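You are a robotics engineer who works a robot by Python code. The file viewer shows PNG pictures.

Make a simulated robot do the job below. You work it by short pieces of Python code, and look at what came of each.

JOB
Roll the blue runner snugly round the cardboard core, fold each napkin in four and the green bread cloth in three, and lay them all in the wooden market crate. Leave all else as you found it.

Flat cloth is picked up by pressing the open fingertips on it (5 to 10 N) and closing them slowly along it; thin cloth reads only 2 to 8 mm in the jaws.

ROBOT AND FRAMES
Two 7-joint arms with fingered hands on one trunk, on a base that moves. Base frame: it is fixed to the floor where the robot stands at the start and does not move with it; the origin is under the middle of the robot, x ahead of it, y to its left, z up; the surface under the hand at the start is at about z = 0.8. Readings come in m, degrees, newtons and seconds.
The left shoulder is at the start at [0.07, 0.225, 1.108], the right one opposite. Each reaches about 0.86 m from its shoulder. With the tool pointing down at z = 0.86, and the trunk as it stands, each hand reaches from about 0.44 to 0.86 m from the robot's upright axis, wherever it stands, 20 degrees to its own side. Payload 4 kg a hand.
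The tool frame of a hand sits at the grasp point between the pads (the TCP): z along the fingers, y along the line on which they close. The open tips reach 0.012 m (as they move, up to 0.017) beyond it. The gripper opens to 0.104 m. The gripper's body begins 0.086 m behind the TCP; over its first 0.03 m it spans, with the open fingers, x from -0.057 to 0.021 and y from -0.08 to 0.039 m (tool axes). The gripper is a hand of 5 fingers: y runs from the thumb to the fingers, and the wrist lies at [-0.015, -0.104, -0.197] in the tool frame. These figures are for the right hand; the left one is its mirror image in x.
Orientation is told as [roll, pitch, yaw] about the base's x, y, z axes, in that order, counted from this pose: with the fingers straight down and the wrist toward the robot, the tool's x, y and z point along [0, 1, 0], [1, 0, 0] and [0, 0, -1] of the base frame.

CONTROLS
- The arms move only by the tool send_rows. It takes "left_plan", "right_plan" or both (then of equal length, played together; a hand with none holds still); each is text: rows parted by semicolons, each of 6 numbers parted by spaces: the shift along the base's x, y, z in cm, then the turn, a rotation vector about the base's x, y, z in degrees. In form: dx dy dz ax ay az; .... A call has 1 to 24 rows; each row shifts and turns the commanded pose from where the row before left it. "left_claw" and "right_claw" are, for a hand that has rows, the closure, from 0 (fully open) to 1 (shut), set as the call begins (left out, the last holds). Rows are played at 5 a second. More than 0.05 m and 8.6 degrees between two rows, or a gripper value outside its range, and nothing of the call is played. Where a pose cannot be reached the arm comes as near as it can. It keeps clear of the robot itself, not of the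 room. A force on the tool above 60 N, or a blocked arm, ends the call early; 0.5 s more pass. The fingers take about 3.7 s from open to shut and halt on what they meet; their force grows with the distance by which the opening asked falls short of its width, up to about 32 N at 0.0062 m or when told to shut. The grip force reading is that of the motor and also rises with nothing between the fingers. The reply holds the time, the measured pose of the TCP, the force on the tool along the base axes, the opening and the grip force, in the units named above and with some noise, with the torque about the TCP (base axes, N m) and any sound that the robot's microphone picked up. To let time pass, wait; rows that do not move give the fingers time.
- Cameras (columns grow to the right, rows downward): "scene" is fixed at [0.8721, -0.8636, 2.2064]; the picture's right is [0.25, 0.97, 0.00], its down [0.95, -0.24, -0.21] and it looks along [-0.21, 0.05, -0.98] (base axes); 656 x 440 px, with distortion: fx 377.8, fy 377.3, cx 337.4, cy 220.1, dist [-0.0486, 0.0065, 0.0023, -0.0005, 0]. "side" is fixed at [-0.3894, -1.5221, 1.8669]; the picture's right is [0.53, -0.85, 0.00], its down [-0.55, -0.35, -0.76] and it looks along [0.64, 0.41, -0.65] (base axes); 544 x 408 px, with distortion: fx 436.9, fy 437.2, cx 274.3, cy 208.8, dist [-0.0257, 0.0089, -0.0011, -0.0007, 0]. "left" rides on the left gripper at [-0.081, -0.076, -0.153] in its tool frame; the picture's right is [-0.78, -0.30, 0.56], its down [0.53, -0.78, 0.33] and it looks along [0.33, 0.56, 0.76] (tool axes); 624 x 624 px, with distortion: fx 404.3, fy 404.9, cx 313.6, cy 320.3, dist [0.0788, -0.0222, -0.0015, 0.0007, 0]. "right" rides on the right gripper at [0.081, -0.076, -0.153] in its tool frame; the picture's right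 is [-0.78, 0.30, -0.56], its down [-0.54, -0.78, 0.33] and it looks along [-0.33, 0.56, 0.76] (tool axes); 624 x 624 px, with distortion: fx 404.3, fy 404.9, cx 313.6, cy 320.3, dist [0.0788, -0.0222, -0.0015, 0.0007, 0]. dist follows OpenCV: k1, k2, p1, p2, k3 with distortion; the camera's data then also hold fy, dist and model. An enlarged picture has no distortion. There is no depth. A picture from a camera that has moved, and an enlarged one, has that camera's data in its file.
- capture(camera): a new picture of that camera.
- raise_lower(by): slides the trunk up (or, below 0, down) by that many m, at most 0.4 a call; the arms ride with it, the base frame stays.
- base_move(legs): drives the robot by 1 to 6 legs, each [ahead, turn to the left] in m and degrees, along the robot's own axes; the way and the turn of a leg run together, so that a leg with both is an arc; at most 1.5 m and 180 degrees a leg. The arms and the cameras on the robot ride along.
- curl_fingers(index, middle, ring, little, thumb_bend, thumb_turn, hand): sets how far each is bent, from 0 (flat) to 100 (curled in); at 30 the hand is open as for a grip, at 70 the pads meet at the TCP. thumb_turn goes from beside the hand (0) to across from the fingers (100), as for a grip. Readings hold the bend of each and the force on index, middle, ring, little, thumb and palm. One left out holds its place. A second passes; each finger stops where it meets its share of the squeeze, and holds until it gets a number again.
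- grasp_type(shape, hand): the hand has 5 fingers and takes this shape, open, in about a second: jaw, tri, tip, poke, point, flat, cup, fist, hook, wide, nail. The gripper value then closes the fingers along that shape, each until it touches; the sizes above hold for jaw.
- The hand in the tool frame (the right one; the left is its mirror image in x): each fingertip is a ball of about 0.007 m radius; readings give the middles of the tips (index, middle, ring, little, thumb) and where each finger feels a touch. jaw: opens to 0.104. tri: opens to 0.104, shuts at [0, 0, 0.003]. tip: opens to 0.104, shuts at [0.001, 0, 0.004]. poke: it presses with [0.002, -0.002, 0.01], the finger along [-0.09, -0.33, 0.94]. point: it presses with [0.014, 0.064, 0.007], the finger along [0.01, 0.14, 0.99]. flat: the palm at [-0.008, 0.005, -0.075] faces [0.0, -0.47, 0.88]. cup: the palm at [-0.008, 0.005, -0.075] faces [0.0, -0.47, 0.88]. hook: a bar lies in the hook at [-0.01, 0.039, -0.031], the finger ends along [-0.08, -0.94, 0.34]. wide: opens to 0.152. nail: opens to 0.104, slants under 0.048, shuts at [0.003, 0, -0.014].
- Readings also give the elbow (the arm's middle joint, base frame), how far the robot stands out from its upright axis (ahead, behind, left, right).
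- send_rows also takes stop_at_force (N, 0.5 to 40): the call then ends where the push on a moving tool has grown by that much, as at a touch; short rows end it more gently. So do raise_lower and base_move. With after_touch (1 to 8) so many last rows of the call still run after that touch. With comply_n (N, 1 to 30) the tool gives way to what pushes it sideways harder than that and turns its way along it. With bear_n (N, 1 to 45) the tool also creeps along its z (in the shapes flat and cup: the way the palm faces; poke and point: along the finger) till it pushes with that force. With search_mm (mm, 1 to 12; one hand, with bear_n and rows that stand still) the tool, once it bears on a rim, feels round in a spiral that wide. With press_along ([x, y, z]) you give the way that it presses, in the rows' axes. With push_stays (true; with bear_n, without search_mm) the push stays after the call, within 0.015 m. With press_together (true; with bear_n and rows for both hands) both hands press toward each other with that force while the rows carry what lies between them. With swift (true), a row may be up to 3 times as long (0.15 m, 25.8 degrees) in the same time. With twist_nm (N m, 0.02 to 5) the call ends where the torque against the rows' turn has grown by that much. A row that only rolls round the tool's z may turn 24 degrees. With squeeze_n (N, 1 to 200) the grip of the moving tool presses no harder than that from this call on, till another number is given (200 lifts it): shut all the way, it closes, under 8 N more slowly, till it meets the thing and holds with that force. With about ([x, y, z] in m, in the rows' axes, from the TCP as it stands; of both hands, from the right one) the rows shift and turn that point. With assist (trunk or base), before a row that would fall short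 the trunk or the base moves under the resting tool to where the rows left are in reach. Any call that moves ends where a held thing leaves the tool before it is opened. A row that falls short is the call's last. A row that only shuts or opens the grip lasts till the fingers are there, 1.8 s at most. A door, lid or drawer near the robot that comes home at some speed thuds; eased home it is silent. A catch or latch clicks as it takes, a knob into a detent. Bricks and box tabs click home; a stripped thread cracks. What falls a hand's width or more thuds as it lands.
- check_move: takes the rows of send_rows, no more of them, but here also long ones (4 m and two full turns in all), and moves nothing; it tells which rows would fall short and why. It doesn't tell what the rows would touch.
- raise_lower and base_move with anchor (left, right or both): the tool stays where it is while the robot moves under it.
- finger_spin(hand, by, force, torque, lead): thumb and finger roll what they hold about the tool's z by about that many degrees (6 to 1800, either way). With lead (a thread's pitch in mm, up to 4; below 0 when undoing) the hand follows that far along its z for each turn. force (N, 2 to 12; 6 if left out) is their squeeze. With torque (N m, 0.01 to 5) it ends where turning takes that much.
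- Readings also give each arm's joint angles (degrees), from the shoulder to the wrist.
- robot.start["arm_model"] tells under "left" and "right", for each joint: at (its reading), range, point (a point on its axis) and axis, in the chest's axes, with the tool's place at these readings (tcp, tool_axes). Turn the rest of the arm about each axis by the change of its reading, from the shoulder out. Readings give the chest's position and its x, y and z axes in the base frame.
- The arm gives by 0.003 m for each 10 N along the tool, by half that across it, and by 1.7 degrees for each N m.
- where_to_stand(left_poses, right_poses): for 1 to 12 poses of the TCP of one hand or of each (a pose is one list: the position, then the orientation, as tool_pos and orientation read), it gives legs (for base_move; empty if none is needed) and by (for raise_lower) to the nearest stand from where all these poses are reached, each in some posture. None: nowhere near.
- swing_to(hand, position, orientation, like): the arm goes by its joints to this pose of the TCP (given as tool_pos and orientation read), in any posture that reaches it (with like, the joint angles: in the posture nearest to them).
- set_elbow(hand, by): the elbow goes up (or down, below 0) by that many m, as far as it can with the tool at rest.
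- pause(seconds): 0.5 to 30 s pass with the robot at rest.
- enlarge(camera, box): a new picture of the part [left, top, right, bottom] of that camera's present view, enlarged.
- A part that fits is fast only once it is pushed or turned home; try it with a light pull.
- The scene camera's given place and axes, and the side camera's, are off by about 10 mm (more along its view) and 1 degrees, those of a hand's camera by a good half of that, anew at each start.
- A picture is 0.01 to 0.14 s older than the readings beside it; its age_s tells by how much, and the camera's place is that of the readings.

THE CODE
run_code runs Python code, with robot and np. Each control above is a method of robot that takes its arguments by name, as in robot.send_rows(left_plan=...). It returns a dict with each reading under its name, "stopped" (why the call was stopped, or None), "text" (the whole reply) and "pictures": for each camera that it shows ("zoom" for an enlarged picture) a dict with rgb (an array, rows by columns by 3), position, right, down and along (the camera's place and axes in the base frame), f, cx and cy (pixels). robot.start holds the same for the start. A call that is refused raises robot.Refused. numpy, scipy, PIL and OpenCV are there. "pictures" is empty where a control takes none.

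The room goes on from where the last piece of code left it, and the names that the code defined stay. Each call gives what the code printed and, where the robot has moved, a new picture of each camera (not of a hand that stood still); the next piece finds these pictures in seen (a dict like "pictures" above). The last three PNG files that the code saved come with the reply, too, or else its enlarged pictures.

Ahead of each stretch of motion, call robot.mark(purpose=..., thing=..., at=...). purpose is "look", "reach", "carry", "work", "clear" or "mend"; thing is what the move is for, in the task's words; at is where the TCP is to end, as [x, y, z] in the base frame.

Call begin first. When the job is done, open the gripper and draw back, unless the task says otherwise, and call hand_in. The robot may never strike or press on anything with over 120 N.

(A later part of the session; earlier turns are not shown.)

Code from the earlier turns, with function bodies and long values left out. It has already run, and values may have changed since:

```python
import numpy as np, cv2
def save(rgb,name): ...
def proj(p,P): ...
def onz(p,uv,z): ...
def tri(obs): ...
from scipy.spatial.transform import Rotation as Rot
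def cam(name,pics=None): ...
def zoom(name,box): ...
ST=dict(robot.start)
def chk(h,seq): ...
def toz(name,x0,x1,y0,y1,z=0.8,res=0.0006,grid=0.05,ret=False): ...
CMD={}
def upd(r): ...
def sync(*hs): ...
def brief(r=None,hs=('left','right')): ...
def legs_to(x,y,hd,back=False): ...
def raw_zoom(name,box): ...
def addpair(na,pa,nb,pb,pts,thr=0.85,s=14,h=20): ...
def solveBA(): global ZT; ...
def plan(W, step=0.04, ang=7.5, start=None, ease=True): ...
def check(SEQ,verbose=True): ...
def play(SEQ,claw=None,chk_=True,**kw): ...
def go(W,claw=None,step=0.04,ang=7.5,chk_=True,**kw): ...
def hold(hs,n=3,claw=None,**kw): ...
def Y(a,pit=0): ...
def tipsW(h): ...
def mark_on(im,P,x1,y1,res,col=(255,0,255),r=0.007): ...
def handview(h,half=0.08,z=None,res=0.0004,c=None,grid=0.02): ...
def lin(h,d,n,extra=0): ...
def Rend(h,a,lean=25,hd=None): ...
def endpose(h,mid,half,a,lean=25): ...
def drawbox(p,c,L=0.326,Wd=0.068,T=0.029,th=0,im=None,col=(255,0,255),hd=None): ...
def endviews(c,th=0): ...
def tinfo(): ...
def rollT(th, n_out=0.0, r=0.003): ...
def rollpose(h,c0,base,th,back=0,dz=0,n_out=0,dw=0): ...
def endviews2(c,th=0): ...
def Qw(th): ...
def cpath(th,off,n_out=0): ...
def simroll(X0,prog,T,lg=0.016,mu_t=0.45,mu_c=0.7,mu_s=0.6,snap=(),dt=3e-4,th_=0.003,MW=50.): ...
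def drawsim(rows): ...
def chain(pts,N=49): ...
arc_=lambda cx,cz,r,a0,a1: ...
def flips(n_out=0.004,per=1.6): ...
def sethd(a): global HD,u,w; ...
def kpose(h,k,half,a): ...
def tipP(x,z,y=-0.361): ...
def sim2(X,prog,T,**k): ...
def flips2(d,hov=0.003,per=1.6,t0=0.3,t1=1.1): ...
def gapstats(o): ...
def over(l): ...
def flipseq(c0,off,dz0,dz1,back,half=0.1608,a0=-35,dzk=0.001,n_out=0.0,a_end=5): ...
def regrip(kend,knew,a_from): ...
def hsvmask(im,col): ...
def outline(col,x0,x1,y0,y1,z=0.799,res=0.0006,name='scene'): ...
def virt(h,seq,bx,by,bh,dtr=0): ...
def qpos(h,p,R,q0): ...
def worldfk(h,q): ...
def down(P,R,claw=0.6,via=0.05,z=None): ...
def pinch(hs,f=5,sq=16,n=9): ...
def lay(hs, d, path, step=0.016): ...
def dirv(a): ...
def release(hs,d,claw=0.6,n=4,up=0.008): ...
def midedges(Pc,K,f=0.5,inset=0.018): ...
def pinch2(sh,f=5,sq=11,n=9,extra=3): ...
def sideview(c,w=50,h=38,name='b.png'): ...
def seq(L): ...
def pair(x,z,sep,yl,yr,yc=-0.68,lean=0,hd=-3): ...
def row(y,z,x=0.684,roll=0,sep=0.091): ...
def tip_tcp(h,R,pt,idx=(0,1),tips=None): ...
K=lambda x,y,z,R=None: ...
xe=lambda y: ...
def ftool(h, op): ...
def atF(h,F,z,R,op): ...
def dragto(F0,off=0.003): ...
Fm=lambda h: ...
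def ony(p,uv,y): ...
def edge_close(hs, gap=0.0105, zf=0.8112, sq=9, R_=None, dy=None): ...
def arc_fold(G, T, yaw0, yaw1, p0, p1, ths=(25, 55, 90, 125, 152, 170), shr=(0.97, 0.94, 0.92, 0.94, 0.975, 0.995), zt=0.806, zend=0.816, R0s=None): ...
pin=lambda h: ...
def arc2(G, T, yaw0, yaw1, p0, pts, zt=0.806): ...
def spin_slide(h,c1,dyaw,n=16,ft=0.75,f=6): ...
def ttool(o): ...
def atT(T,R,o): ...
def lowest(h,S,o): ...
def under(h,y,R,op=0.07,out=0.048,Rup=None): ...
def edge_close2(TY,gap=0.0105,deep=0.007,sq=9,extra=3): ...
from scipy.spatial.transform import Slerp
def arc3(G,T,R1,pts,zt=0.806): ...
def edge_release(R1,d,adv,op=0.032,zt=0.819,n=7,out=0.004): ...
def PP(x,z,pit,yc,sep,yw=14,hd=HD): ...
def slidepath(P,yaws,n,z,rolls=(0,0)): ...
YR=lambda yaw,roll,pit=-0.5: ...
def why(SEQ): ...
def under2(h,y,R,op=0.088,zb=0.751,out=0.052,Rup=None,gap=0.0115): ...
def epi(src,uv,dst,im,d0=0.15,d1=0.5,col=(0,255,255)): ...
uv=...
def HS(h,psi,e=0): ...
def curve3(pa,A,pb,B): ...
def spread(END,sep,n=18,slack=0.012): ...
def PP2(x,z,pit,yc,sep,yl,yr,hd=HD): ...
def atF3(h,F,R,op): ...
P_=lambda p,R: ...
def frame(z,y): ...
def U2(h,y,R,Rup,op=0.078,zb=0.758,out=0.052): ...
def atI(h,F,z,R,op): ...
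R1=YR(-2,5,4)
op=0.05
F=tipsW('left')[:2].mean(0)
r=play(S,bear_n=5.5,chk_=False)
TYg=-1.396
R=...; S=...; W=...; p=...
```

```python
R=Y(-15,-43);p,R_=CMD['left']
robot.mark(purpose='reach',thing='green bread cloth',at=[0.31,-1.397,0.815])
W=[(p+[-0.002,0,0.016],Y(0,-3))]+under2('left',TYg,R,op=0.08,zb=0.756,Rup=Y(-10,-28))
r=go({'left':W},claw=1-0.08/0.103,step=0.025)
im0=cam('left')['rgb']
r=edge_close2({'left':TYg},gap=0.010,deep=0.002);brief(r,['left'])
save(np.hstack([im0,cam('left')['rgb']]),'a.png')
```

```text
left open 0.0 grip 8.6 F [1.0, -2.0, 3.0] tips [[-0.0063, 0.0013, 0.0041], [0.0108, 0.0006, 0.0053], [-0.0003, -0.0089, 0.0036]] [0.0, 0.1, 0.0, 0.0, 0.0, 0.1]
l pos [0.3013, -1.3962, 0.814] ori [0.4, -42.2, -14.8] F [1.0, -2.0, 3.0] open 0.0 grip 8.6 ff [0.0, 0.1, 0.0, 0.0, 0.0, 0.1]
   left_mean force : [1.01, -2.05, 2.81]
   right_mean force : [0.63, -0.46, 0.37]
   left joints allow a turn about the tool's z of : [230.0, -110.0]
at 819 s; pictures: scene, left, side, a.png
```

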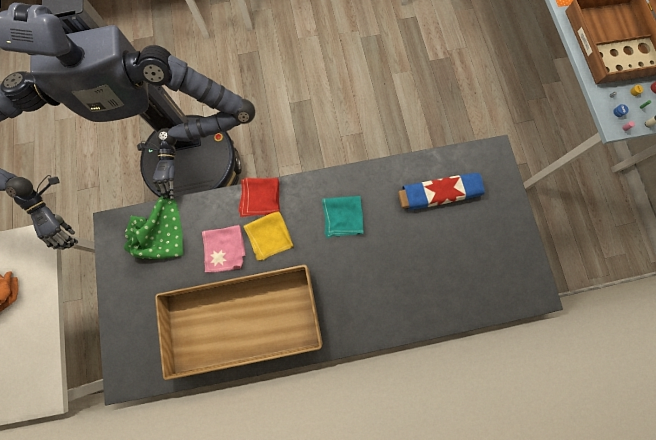

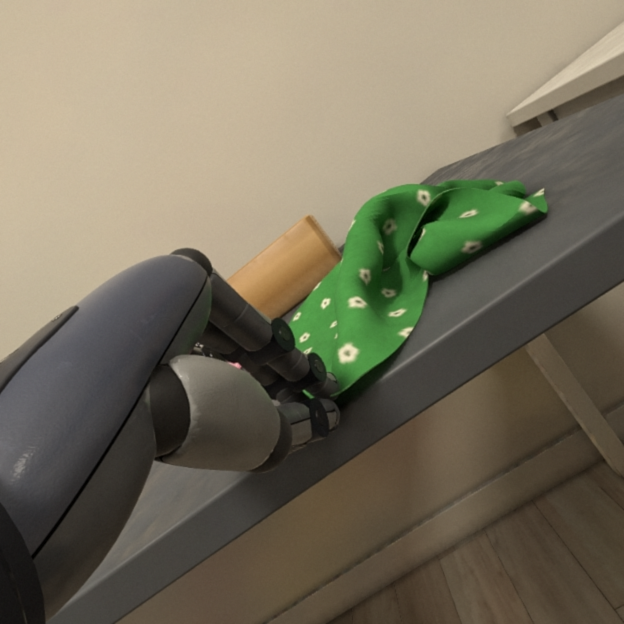

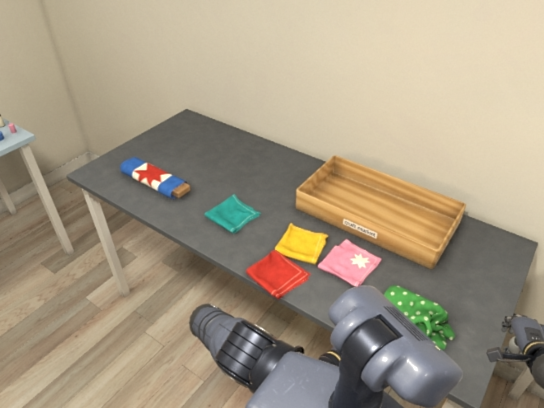

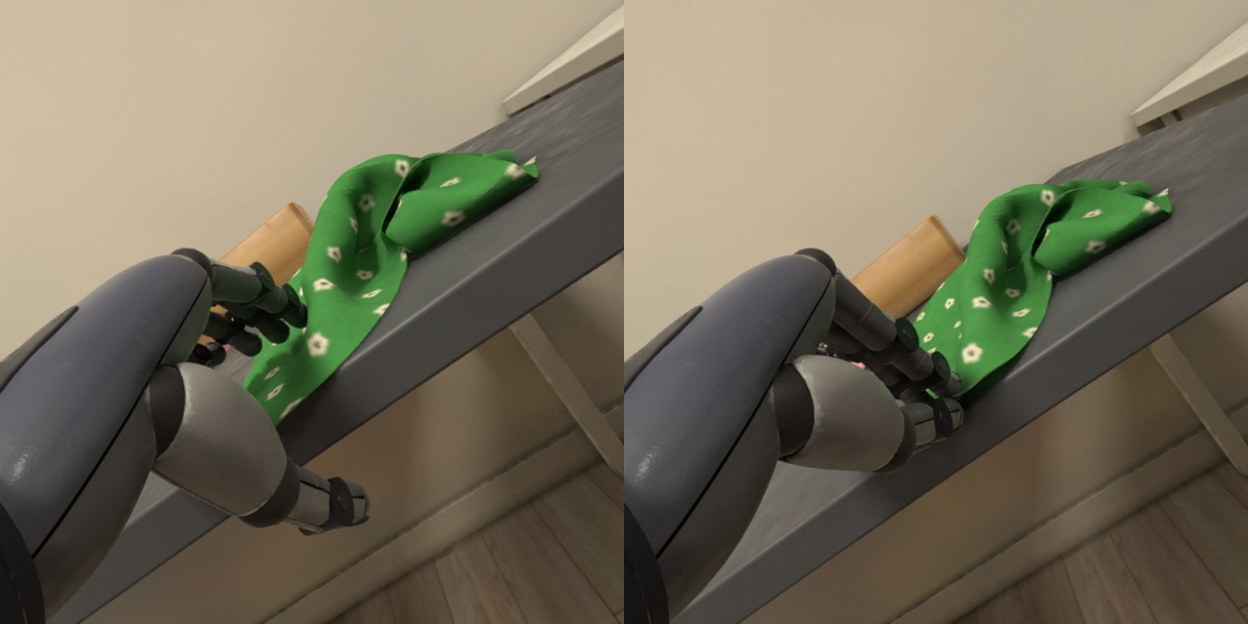

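```python
print(ST['chest position'],ST['robot x, y, heading'],ST['right_joints'] if 'right_joints' in ST else [k for k in ST if 'joint' in k])
WL=[P_((0.32,-1.40,0.87),Y(-17,-44)),P_((0.38,-1.42,1.05),Y(-22,-50)),P_((0.43,-1.44,1.36),Y(-28,-62))]
for Rr,pe in ((HS('right',70,10),(0.38,-1.64,1.03)),(HS('right',80,0),(0.40,-1.64,1.03)),(HS('right',60,0),(0.36,-1.62,1.03))):
    p,R=CMD['right'];sl=Slerp([0,1],Rot.from_matrix([R,Rr]))
    WR=[(p+(np.array(pe)-p)*f+[0,-0.02*np.sin(np.pi*f),0],sl(f).as_matrix()) for f in (0.15,0.45,1)]
    S=plan({'left':WL,'right':WR});print(len(S['left']),why(S))
```

```text
[-0.1211, -1.4662, 1.1203] [-0.1211, -1.4651, -3.6] ['left_joint angles', 'right_joint angles', "left joints allow a turn about the tool's z of", "right joints allow a turn about the tool's z of"]
16 ['left hand would fall short: row 4, 5, 6, 7, 8, 9, 10, 11, 12, 13, 14, 15, 16 (row 4: joint 4 at its end (1 is at the shoulder); short by 0.037 m and 1.0 degrees; another posture of the arm reaches the']
16 ['left hand would fall short: row 4, 5, 6, 7, 8, 9, 10, 11, 12, 13, 14, 15, 16 (row 4: joint 4 at its end (1 is at the shoulder); short by 0.029 m and 1.0 degrees; another posture of the arm reaches the']
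16 ['left hand would fall short: row 4, 5, 6, 7, 8, 9, 10, 11, 12, 13, 14, 15, 16 (row 4: joint 4 at its end (1 is at the shoulder); short by 0.029 m and 1.0 degrees; another posture of the arm reaches the']
at 819 s; pictures: scene, side
```

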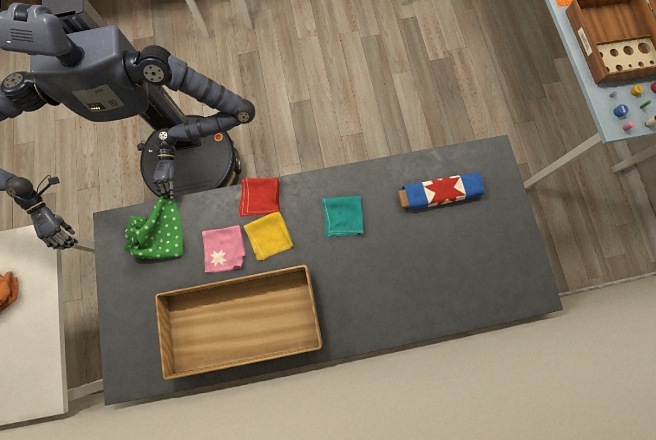

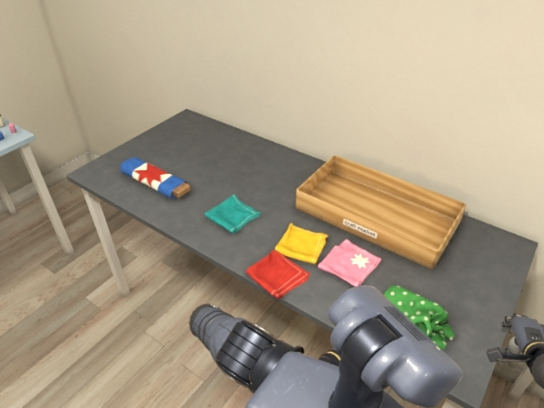

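```python
Rr,pe=HS('right',70,5),(0.42,-1.66,1.03)
p,R=CMD['right'];sl=Slerp([0,1],Rot.from_matrix([R,Rr]))
WR=[(p+(np.array(pe)-p)*f+[0,-0.02*np.sin(np.pi*f),0],sl(f).as_matrix()) for f in (0.15,0.45,1)]
for WL in ([P_((0.345,-1.41,0.86),Y(-17,-43)),P_((0.44,-1.445,1.02),Y(-22,-45)),P_((0.47,-1.46,1.36),Y(-28,-55))],
           [P_((0.355,-1.41,0.86),Y(-17,-43)),P_((0.46,-1.45,1.02),Y(-22,-45)),P_((0.49,-1.47,1.36),Y(-28,-55))]):
    S=plan({'left':WL,'right':WR});print(len(S['left']),why(S))
```

```text
17 ok
17 ok
at 819 s; pictures: scene, side
```

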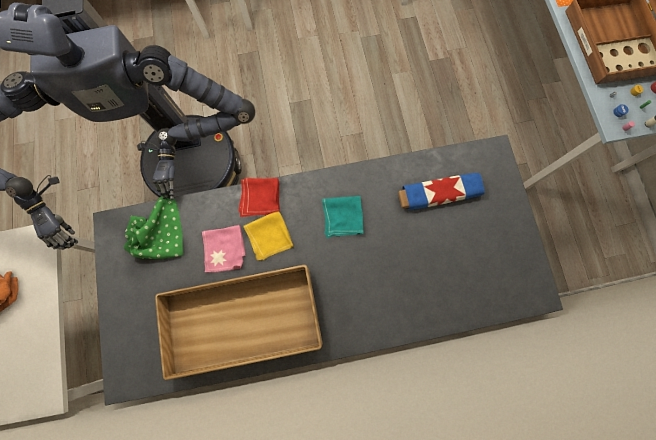

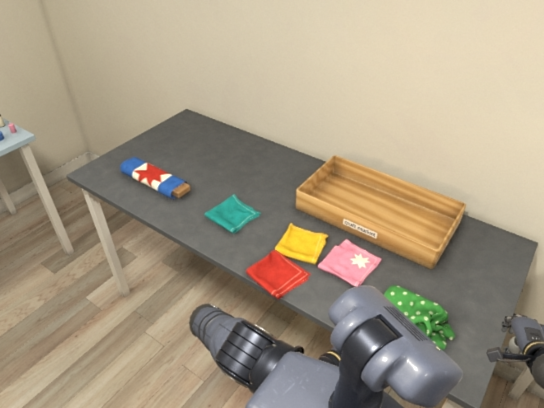

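```python
WL=[P_((0.345,-1.41,0.86),Y(-17,-43)),P_((0.44,-1.445,1.02),Y(-22,-45)),P_((0.47,-1.46,1.36),Y(-28,-55))]
robot.mark(purpose='work',thing='green bread cloth',at=[0.47,-1.46,1.36])
r=go({'left':WL,'right':WR},claw={'left':None,'right':1-0.034/0.103},step=0.033);brief(r)
sideview([0.47,-1.46,1.1],110,110,'a.png')
p=cam('scene');uv=proj(p,[[0.47,-1.46,1.1]])[0];save(zoom('scene',[max(0,uv[0]-90),uv[1]-70,uv[0]+90,uv[1]+70])['rgb'],'b.png')
```

```text
l pos [0.4669, -1.4576, 1.3622] ori [-0.1, -54.5, -27.5] F [1.2, -2.7, 1.1] open 0.0 grip 9.1 ff [0.0, 0.1, 0.0, 0.0, 0.1, 0.1]
r pos [0.4196, -1.6608, 1.0302] ori [85.1, -0.1, -20.1] F [0.1, 0.1, 3.4] open 0.0353 grip 0.0 ff [0.1, 0.0, 0.1, 0.1, 0.0, 0.0]
   left joints allow a turn about the tool's z of : [190.0, -140.0]
   right joints allow a turn about the tool's z of : [160.0, -360.0]
Traceback (most recent call last):
  File "code255", line 4, in <module>
    sideview([0.47,-1.46,1.1],110,110,'a.png')
    ~~~~~~~~^^^^^^^^^^^^^^^^^^^^^^^^^^^^^^^^^^
  File "code91", line 8, in sideview
    p=cam('side');uv=proj(p,[c])[0];im=zoom('side',[uv[0]-w,uv[1]-h,uv[0]+w,uv[1]+h])['rgb']
                                       ~~~~^^^^^^^^^^^^^^^^^^^^^^^^^^^^^^^^^^^^^^^^^^
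  File "code6", line 23, in zoom
    return adj(robot.enlarge(camera=name,box=[int(b) for b in box])['pictures']['zoom'],COR[name])
               ~~~~~~~~~~~~~^^^^^^^^^^^^^^^^^^^^^^^^^^^^^^^^^^^^^^^
Refused: 545 is not a number from 0 to 544
at 824 s; pictures: scene, right, left, side
```

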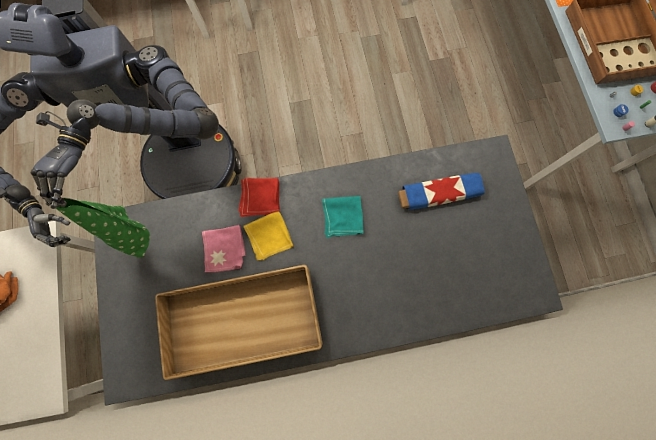

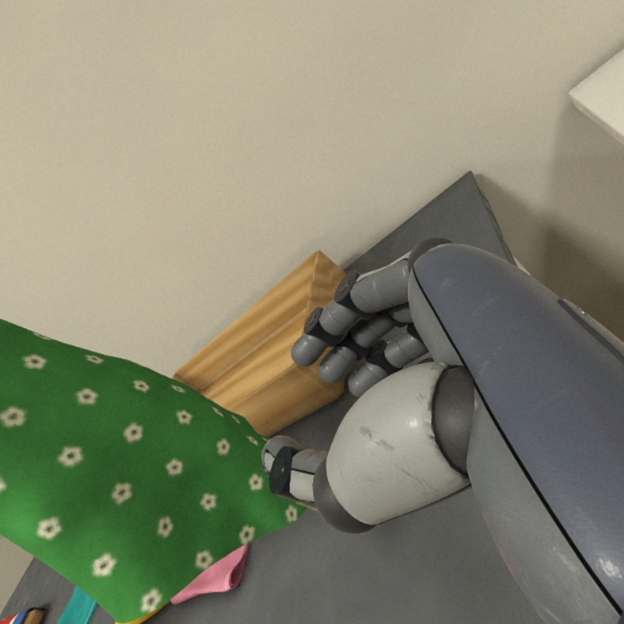

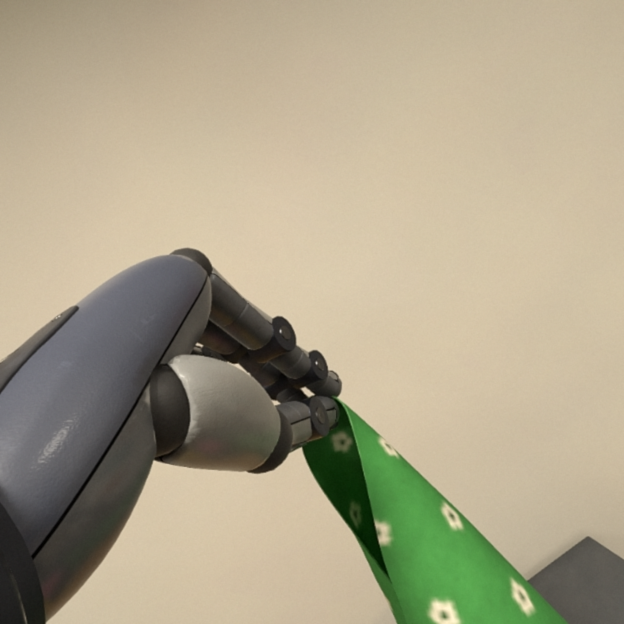

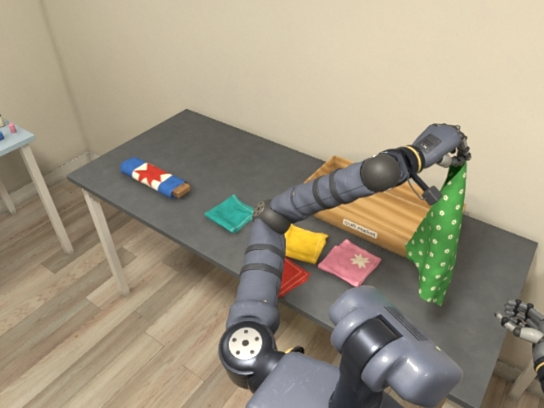

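```python
qs=zoom('side',[370,140,500,320]);save(qs['rgb'],'a.png');print(qs['rgb'].shape)
qc=zoom('scene',[30,175,170,275]);save(qc['rgb'],'b.png');print(qc['rgb'].shape)
pr=cam('right');save(pr['rgb'],'c.png')
```

```text
(410, 544, 3)
(444, 656, 3)
at 828 s; pictures: a.png, b.png, c.png
```

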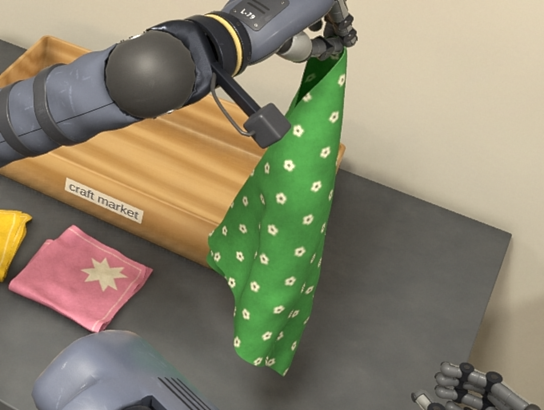

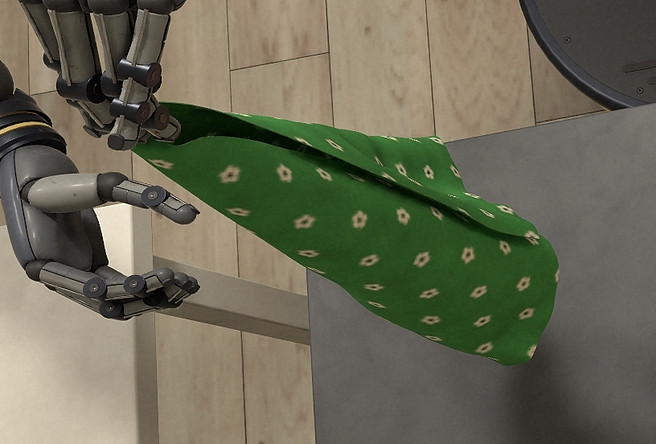

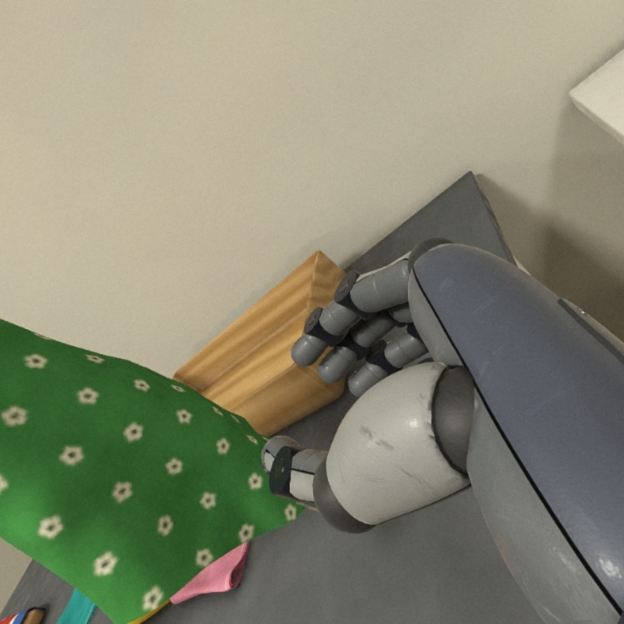

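```python
qs=zoom('side',[385,225,475,310]);save(cv2.resize(qs['rgb'],None,fx=1.7,fy=1.7,interpolation=cv2.INTER_CUBIC),'a.png')
qc=zoom('scene',[85,197,165,262]);save(cv2.resize(qc['rgb'],None,fx=1.5,fy=1.5,interpolation=cv2.INTER_CUBIC),'b.png')
pl=cam('left');save(pl['rgb'],'c.png')
```

```text
at 828 s; pictures: a.png, b.png, c.png
```

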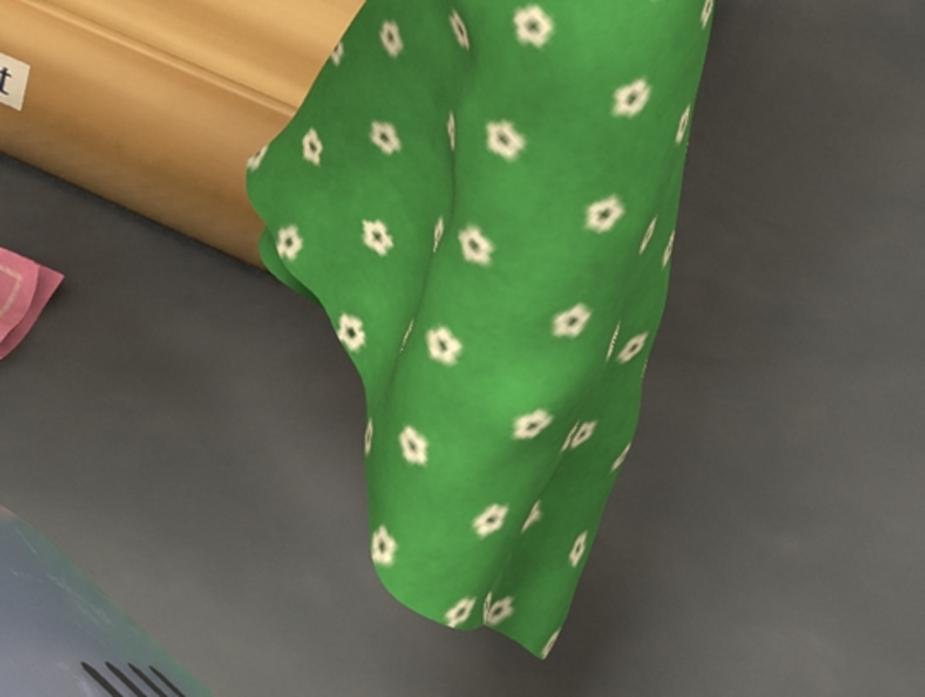

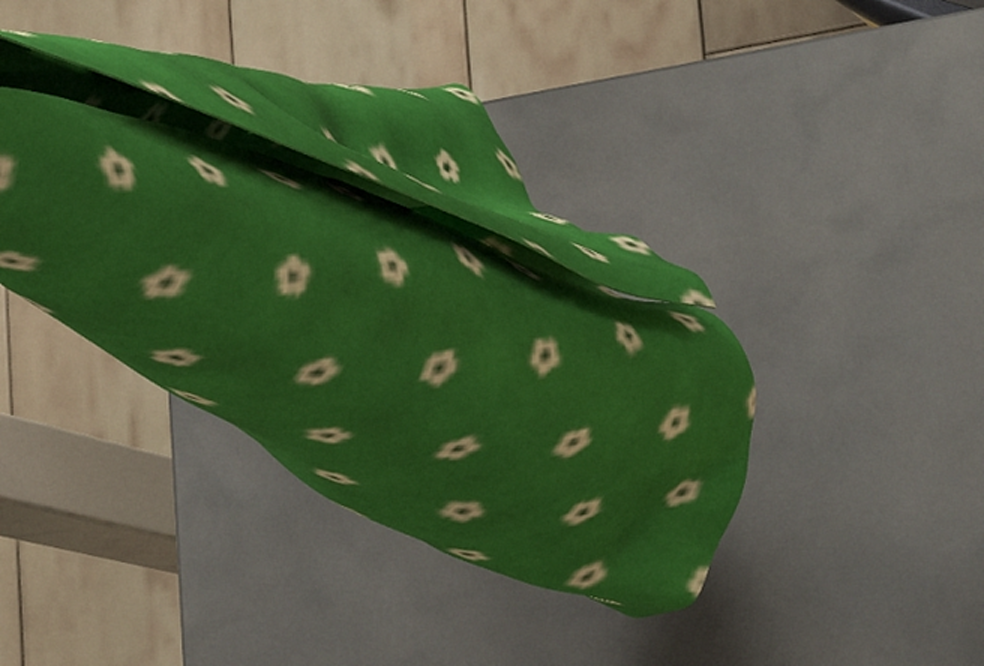

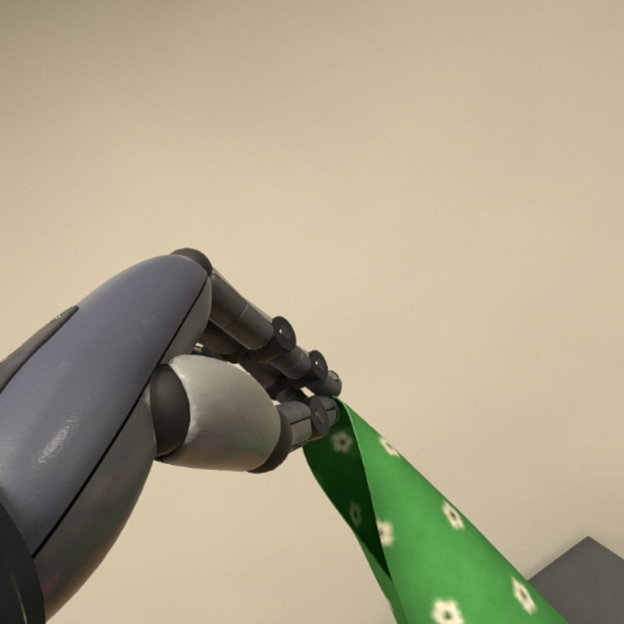

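```python
A=np.array([[0,37],[100,77],[200,115],[300,157],[400,192],[500,235],[600,285],[660,301],[715,307]])/1.5
B=np.array([[365,0],[330,55],[295,115],[262,145],[247,170],[250,200],[268,228]])/1.7
print(curve3(qc,A,qs,B).round(3))
print(tri([(qc,np.array([700,297])/1.5),(qs,np.array([255,157])/1.7)]))
print(tri([(qc,np.array([630,243])/1.5),(qs,np.array([312,146])/1.7)]))
print(tri([(qc,np.array([630,243])/1.5),(qs,np.array([288,241])/1.7)]))
print(tri([(qc,np.array([700,297])/1.5),(qs,np.array([288,241])/1.7)]))
print('bottom',tri([(qc,np.array([690,605])/1.5),(qs,np.array([545,657])/1.7)]))
print('bottom',tri([(qc,np.array([470,87])/1.5),(qs,np.array([380,575])/1.7)]))
print('bottom',tri([(qc,np.array([690,605])/1.5),(qs,np.array([640,400])/1.7)]))
for uv in ([715,307],[690,605],[470,87]):
    print([ (z,onz(qc,np.array(uv)/1.5,z)[0].round(3).tolist(), (proj(qs,onz(qc,np.array(uv)/1.5,z))[0]*1.7).round()) for z in (0.85,0.9,0.95,1.0,1.05)])
```

```text
[[ 0.405 -1.45   1.212  0.069]
 [ 0.418 -1.442  1.196  0.055]
 [ 0.431 -1.434  1.179  0.04 ]
 [ 0.445 -1.425  1.162  0.026]
 [ 0.459 -1.416  1.146  0.01 ]
 [ 0.471 -1.408  1.121  0.   ]
 [ 0.479 -1.4    1.081  0.   ]
 [ 0.481 -1.394  1.058  0.   ]
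 [ 0.478 -1.392  1.028  0.001]]
(array([ 0.479 , -1.3887,  1.0453]), [0.0010470824523864009, 0.0010470824523867164])
(array([ 0.4657, -1.402 ,  1.0681]), [0.006163678953236864, 0.006163678953236834])
(array([ 0.454 , -1.4097,  1.0399]), [0.000741321783920047, 0.0007413217839201863])
(array([ 0.4716, -1.4037,  1.0202]), [0.004633559415392066, 0.0046335594153922586])
bottom (array([ 0.52  , -1.5179,  0.8233]), [0.009176150759718928, 0.0091761507597187])
bottom (array([ 0.3734, -1.4732,  0.9996]), [0.001749051059991653, 0.0017490510599913371])
bottom (array([ 0.5495, -1.4961,  0.9184]), [0.030786820626404563, 0.03078682062640469])
[(0.85, [0.417, -1.471, 0.85], array([314., 761.])), (0.9, [0.434, -1.449, 0.9], array([296., 608.])), (0.95, [0.451, -1.426, 0.95], array([277., 451.])), (1.0, [0.468, -1.404, 1.0], array([258., 292.])), (1.05, [0.485, -1.382, 1.05], array([239., 128.]))]
[(0.85, [0.524, -1.496, 0.85], array([479., 578.])), (0.9, [0.537, -1.473, 0.9], array([457., 437.])), (0.95, [0.55, -1.449, 0.95], array([435., 292.])), (1.0, [0.563, -1.426, 1.0], array([412., 143.])), (1.05, [0.576, -1.403, 1.05], array([389.,  -9.]))]
[(0.85, [0.311, -1.547, 0.85], array([ 439., 1110.])), (0.9, [0.332, -1.522, 0.9], array([416., 934.])), (0.95, [0.352, -1.496, 0.95], array([392., 755.])), (1.0, [0.373, -1.471, 1.0], array([368., 572.])), (1.05, [0.394, -1.446, 1.05], array([343., 387.]))]
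at 828 s; pictures: none, as the robot has not moved
```

```python
for yw in (-100,-115,-130,-145):
    for pit in (-55,-40):
        W=[P_((0.44,-1.47,1.375),Y((yw-28)/2,(pit-55)/2)),P_((0.38,-1.48,1.38),Y(yw,pit))]
        print(yw,pit,str(why(plan({'left':W},ang=8.4)))[:170])
for psi in (100,115,130,145):
    for e in (0,20,-15):
        W=[((0.43,-1.66,1.05),HS('right',90,0)),((0.44,-1.52,1.06),HS('right',psi,e))]
        print('R',psi,e,str(why(plan({'right':W},ang=8.4)))[:170])
```

```text
-100 -55 ok
-100 -40 ok
-115 -55 ok
-115 -40 ok
-130 -55 ok
-130 -40 ['left hand would fall short: row 13, 14 (row 13: joint 4, 6 at its end (1 is at the shoulder); short by 0.009 m and 8.0 degrees; the last pose is in reach with the trunk
-145 -55 ['left hand would fall short: row 12, 13, 14, 15 (row 12: the arm is stretched; short by 0.002 m and 3.0 degrees; the last pose is in reach with the trunk moved by 0.2 m;
-145 -40 ['left hand would fall short: row 12, 13, 14, 15, 16 (row 12: the arm is stretched; short by 0.003 m and 3.0 degrees; the last pose is in reach with the trunk moved by 0.
R 100 0 ok
R 100 20 ok
R 100 -15 ok
R 115 0 ok
R 115 20 ok
R 115 -15 ok
R 130 0 ok
R 130 20 ok
R 130 -15 ok
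R 145 0 ok
R 145 20 ok
R 145 -15 ok
at 828 s; pictures: scene, side
```

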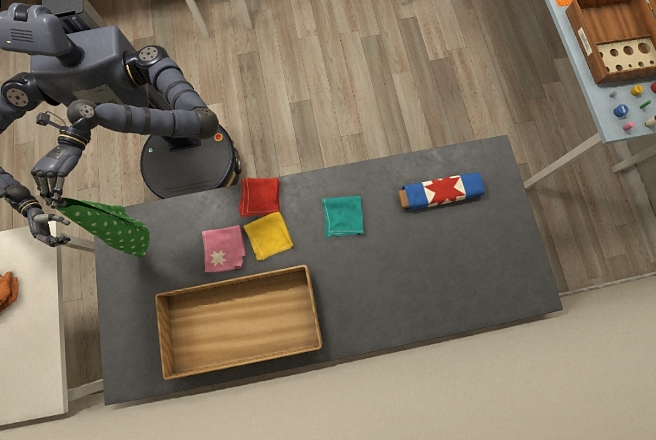

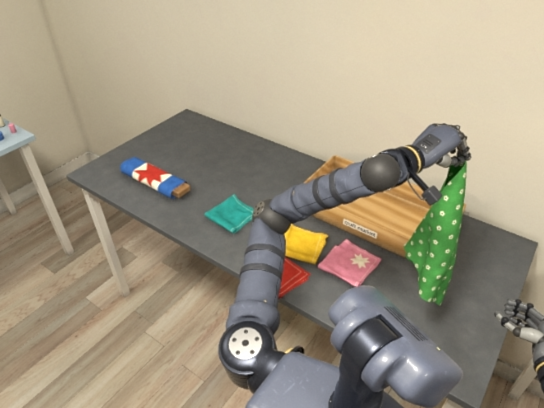

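```python
robot.mark(purpose='reach',thing='green bread cloth',at=[0.49,-1.58,1.06])
WL=[P_((0.44,-1.455,1.375),Y(-72,-55)),P_((0.385,-1.45,1.38),Y(-120,-55))]
WR=[((0.46,-1.64,1.05),HS('right',92,0)),((0.495,-1.575,1.06),HS('right',115,0))]
r=go({'left':WL,'right':WR},ang=6);brief(r)
robot.pause(seconds=1.0)
qs=zoom('side',[365,170,505,330]);save(cv2.resize(qs['rgb'],None,fx=1.7,fy=1.7,interpolation=cv2.INTER_CUBIC),'a.png')
qc=zoom('scene',[50,160,170,265]);save(cv2.resize(qc['rgb'],None,fx=1.5,fy=1.5,interpolation=cv2.INTER_CUBIC),'b.png')
pr=cam('right');save(pr['rgb'],'c.png')
```

```text
l pos [0.3838, -1.4469, 1.3818] ori [0.3, -54.2, -120.1] F [1.6, 0.8, -0.9] open 0.0 grip 9.0 ff [0.0, 0.0, 0.0, 0.0, 0.0, 0.0]
r pos [0.4941, -1.5752, 1.0603] ori [90.2, 0.2, 25.0] F [2.0, 2.0, 4.5] open 0.0353 grip 0.1 ff [0.0, 0.0, 0.0, 0.0, 0.0, 0.0]
   left joints allow a turn about the tool's z of : [10.0, -150.0]
   right joints allow a turn about the tool's z of : [10.0, -60.0]
at 834 s; pictures: scene, right, left, side, a.png, b.png, c.png
```

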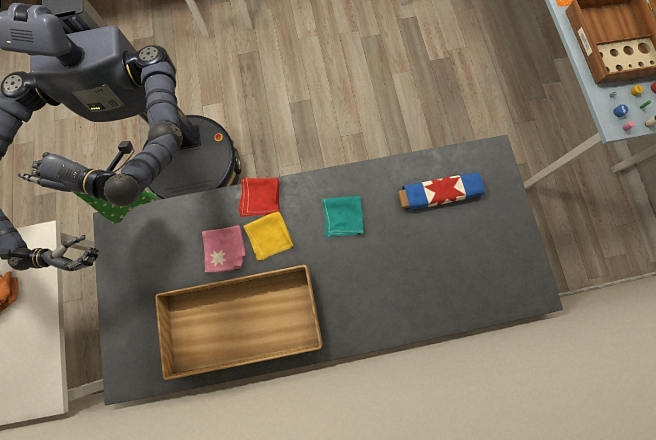

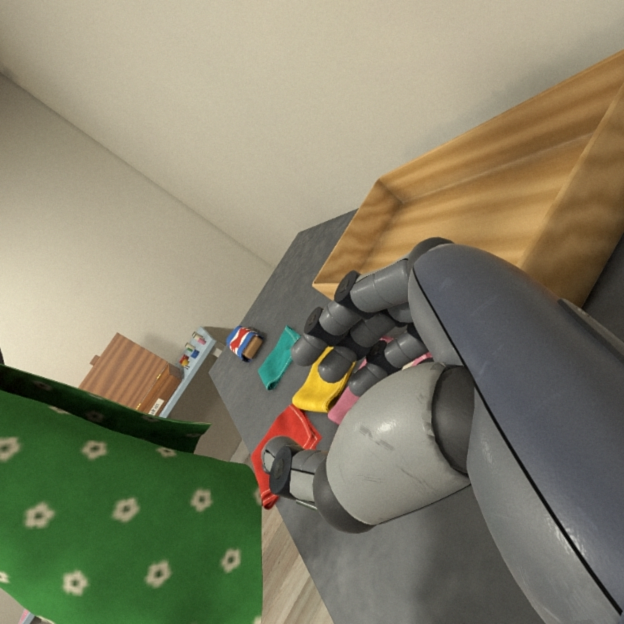

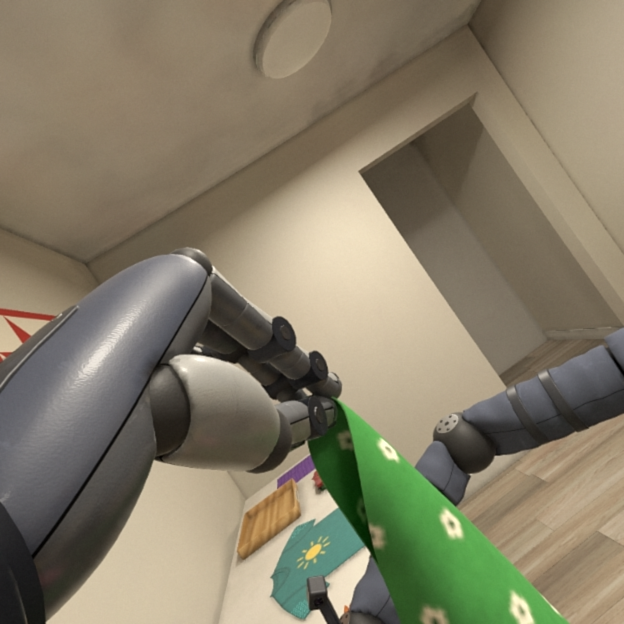

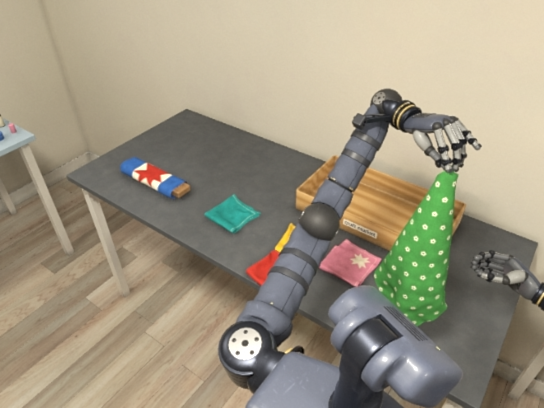

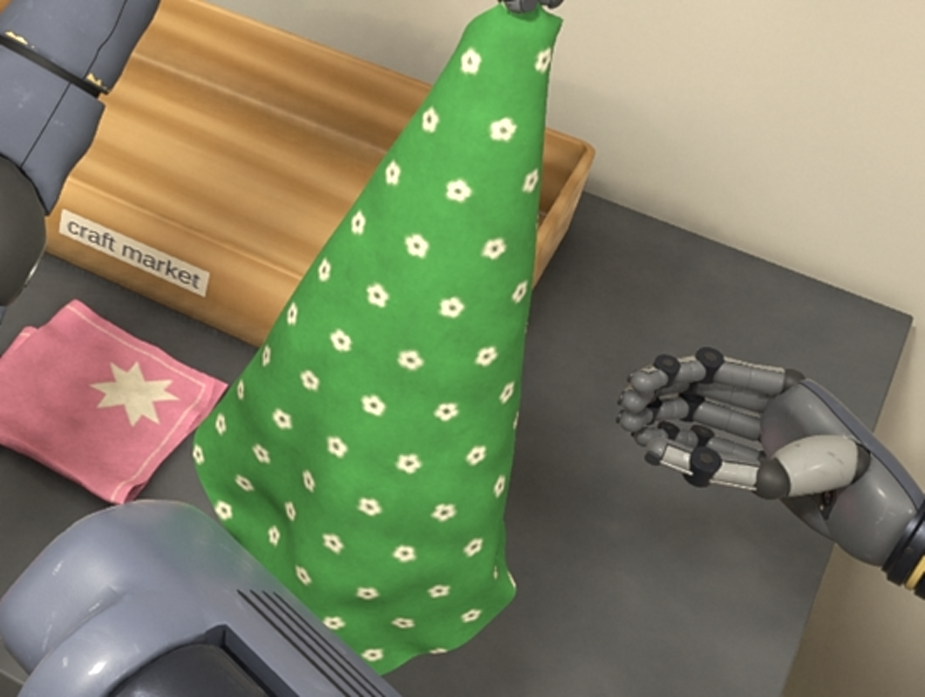

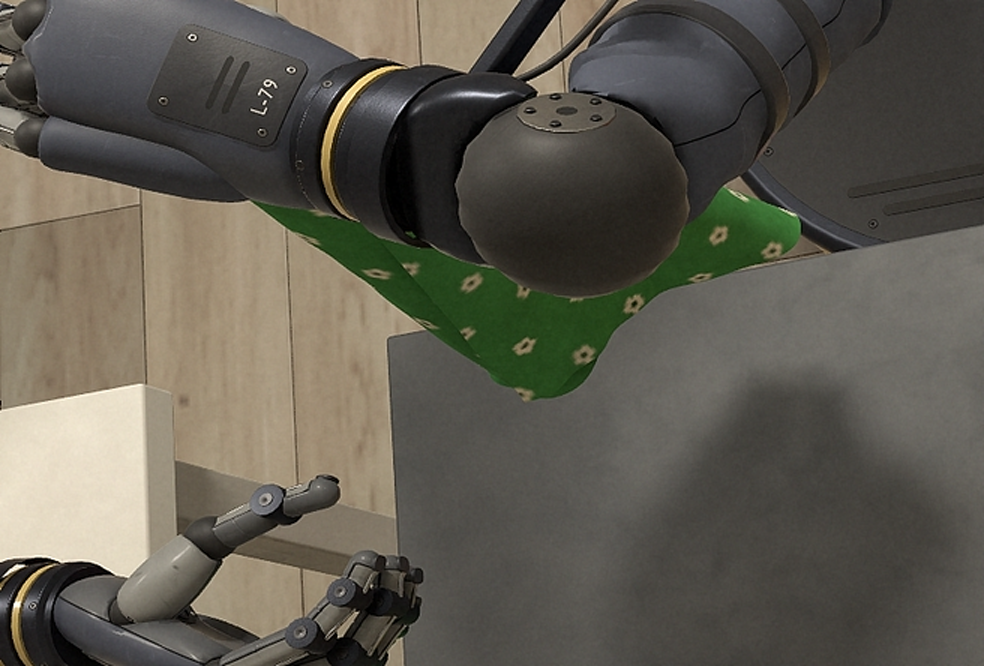

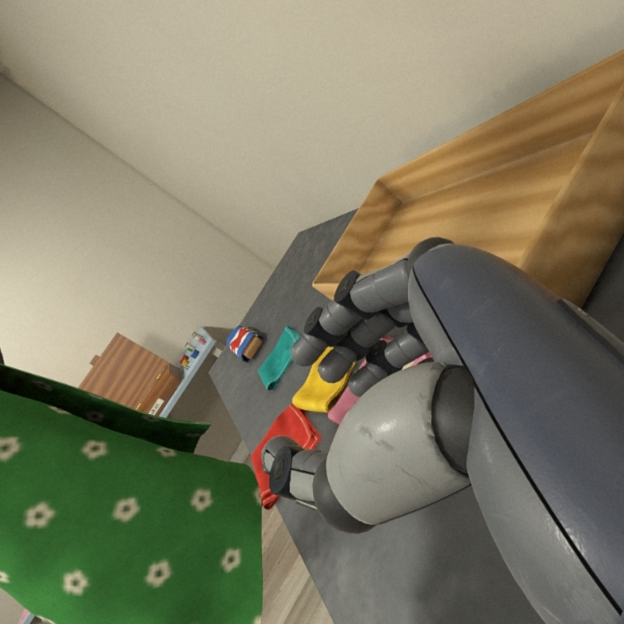

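```python
zr=zoom('right',[0,330,280,560]);save(cv2.resize(zr['rgb'],None,fx=1.5,fy=1.5,interpolation=cv2.INTER_CUBIC),'a.png');print(zr['rgb'].shape)
zc=zoom('scene',[90,190,135,228]);save(cv2.resize(zc['rgb'],None,fx=1.5,fy=1.5,interpolation=cv2.INTER_CUBIC),'b.png')
print(tri([(qc,np.array([528,402])/1.5),(pr,[211,424])]))
print(curve3(pr,[[0,364],[50,379],[100,396],[150,413],[180,420],[211,424]],qc,np.array([[345,215],[400,270],[450,330],[490,370],[528,402]])/1.5).round(3))
```

```text
(624, 624, 3)
(array([ 0.4496, -1.4728,  1.0624]), [0.0011060020878325017, 0.0011060020878327257])
[[ 0.425 -1.455  1.18   0.   ]
 [ 0.43  -1.46   1.155  0.   ]
 [ 0.434 -1.467  1.128  0.   ]
 [ 0.439 -1.472  1.099  0.   ]
 [ 0.443 -1.474  1.081  0.   ]
 [ 0.449 -1.474  1.063  0.   ]]
at 837 s; pictures: a.png, b.png
```

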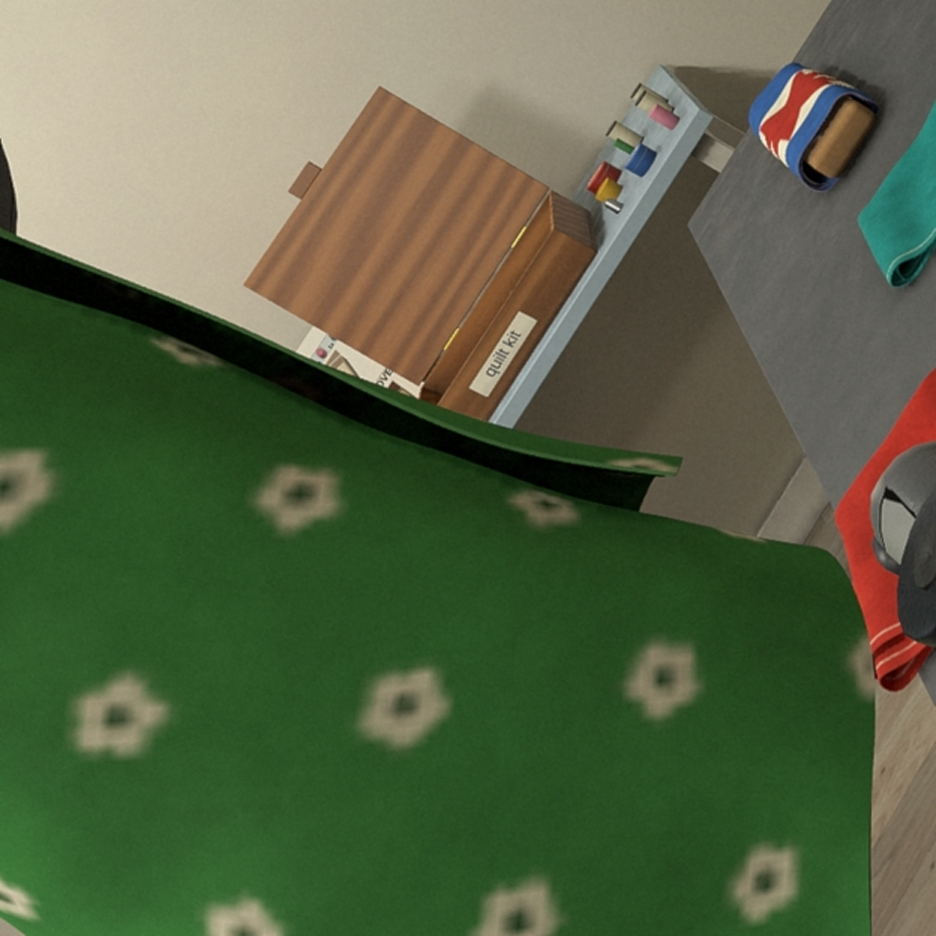

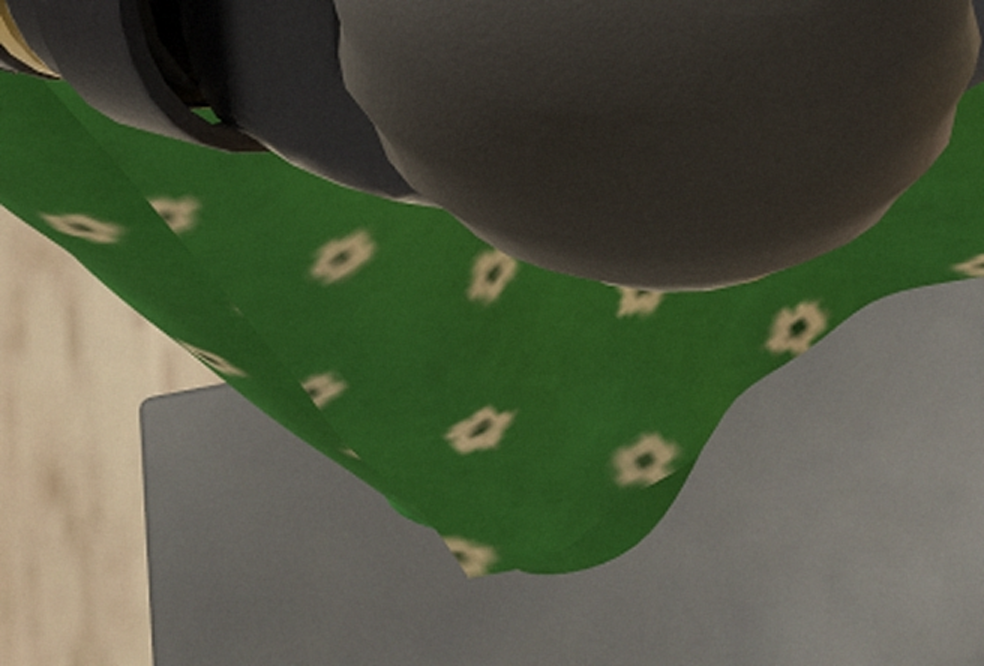

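```python
print(curve3(zr,np.array([[682,457],[679,474],[655,476],[648,493],[640,510]])/1.5,zc,np.array([[470,577],[520,570],[570,550],[620,512],[680,470],[740,400],[870,305]])/1.5).round(4))
print('flower',tri([(zr,np.array([645,465])/1.5),(zc,np.array([470,555])/1.5)]))
for uv in ([545,508],[185,352],[742,538]):
  for uc in ([205,358],[80,228],[348,454]):
    X,e=tri([(zr,np.array(uv)/1.5),(zc,np.array(uc)/1.5)])
    if e[0]<0.004: print(uv,uc,X.round(3),round(e[0],4))
print(pr['position'])
for h,uv in [(0.44,[640,510])]:
    for y in (-1.47,-1.48,-1.49): print(y,ony(zr,np.array(uv)/1.5,y).round(3))
```

```text
[[ 0.4334 -1.4489  1.053   0.0001]
 [ 0.4296 -1.4461  1.0509  0.0001]
 [ 0.4258 -1.4394  1.0532  0.    ]
 [ 0.4209 -1.4342  1.0511  0.    ]
 [ 0.4148 -1.4251  1.0482  0.    ]]
flower (array([ 0.4401, -1.4822,  1.0659]), [0.004118493588814508, 0.004118493588814563])
[545, 508] [348, 454] [ 0.425 -1.492  1.081] 0.0003
[185, 352] [205, 358] [ 0.423 -1.482  1.14 ] 0.0026
[ 0.4924 -1.7381  1.1347]
-1.47 [ 0.426 -1.47   1.061]
-1.48 [ 0.428 -1.48   1.063]
-1.49 [ 0.431 -1.49   1.066]
at 837 s; pictures: none, as the robot has not moved
```

```python
n_=np.array([0.77,0.60,0.15]);Rr=frame([-0.58,0.81,-0.06],n_);G=np.array([0.4352,-1.4595,1.0745]);z_=Rr[:,2];y_=Rr[:,1]
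pe=P_(G+y_*0.005,Rr)[0]
W=[(pe-z_*0.06+y_*0.002,Rr),(pe,Rr)]
S=plan({'right':W},step=0.018,ang=5);print(why(S))
if why(S)=='ok':
    robot.mark(purpose='reach',thing='green bread cloth',at=pe.tolist())
    r=play(S,claw=1-0.027/0.103);brief(r,['right'])
    zr=zoom('right',[150,270,400,520]);save(zr['rgb'],'a.png')
    zc=zoom('scene',[85,190,135,240]);save(cv2.resize(zc['rgb'],None,fx=1.5,fy=1.5,interpolation=cv2.INTER_CUBIC),'b.png')
```

```text
ok
r pos [0.4429, -1.4584, 1.0765] ori [86.5, -9.1, 36.0] F [2.3, 0.8, 4.2] open 0.0284 grip 0.0 ff [0.1, 0.0, 0.0, 0.0, 0.0, 0.0]
   right joints allow a turn about the tool's z of : [30.0, -70.0]
at 840 s; pictures: scene, right, side, a.png, b.png
```

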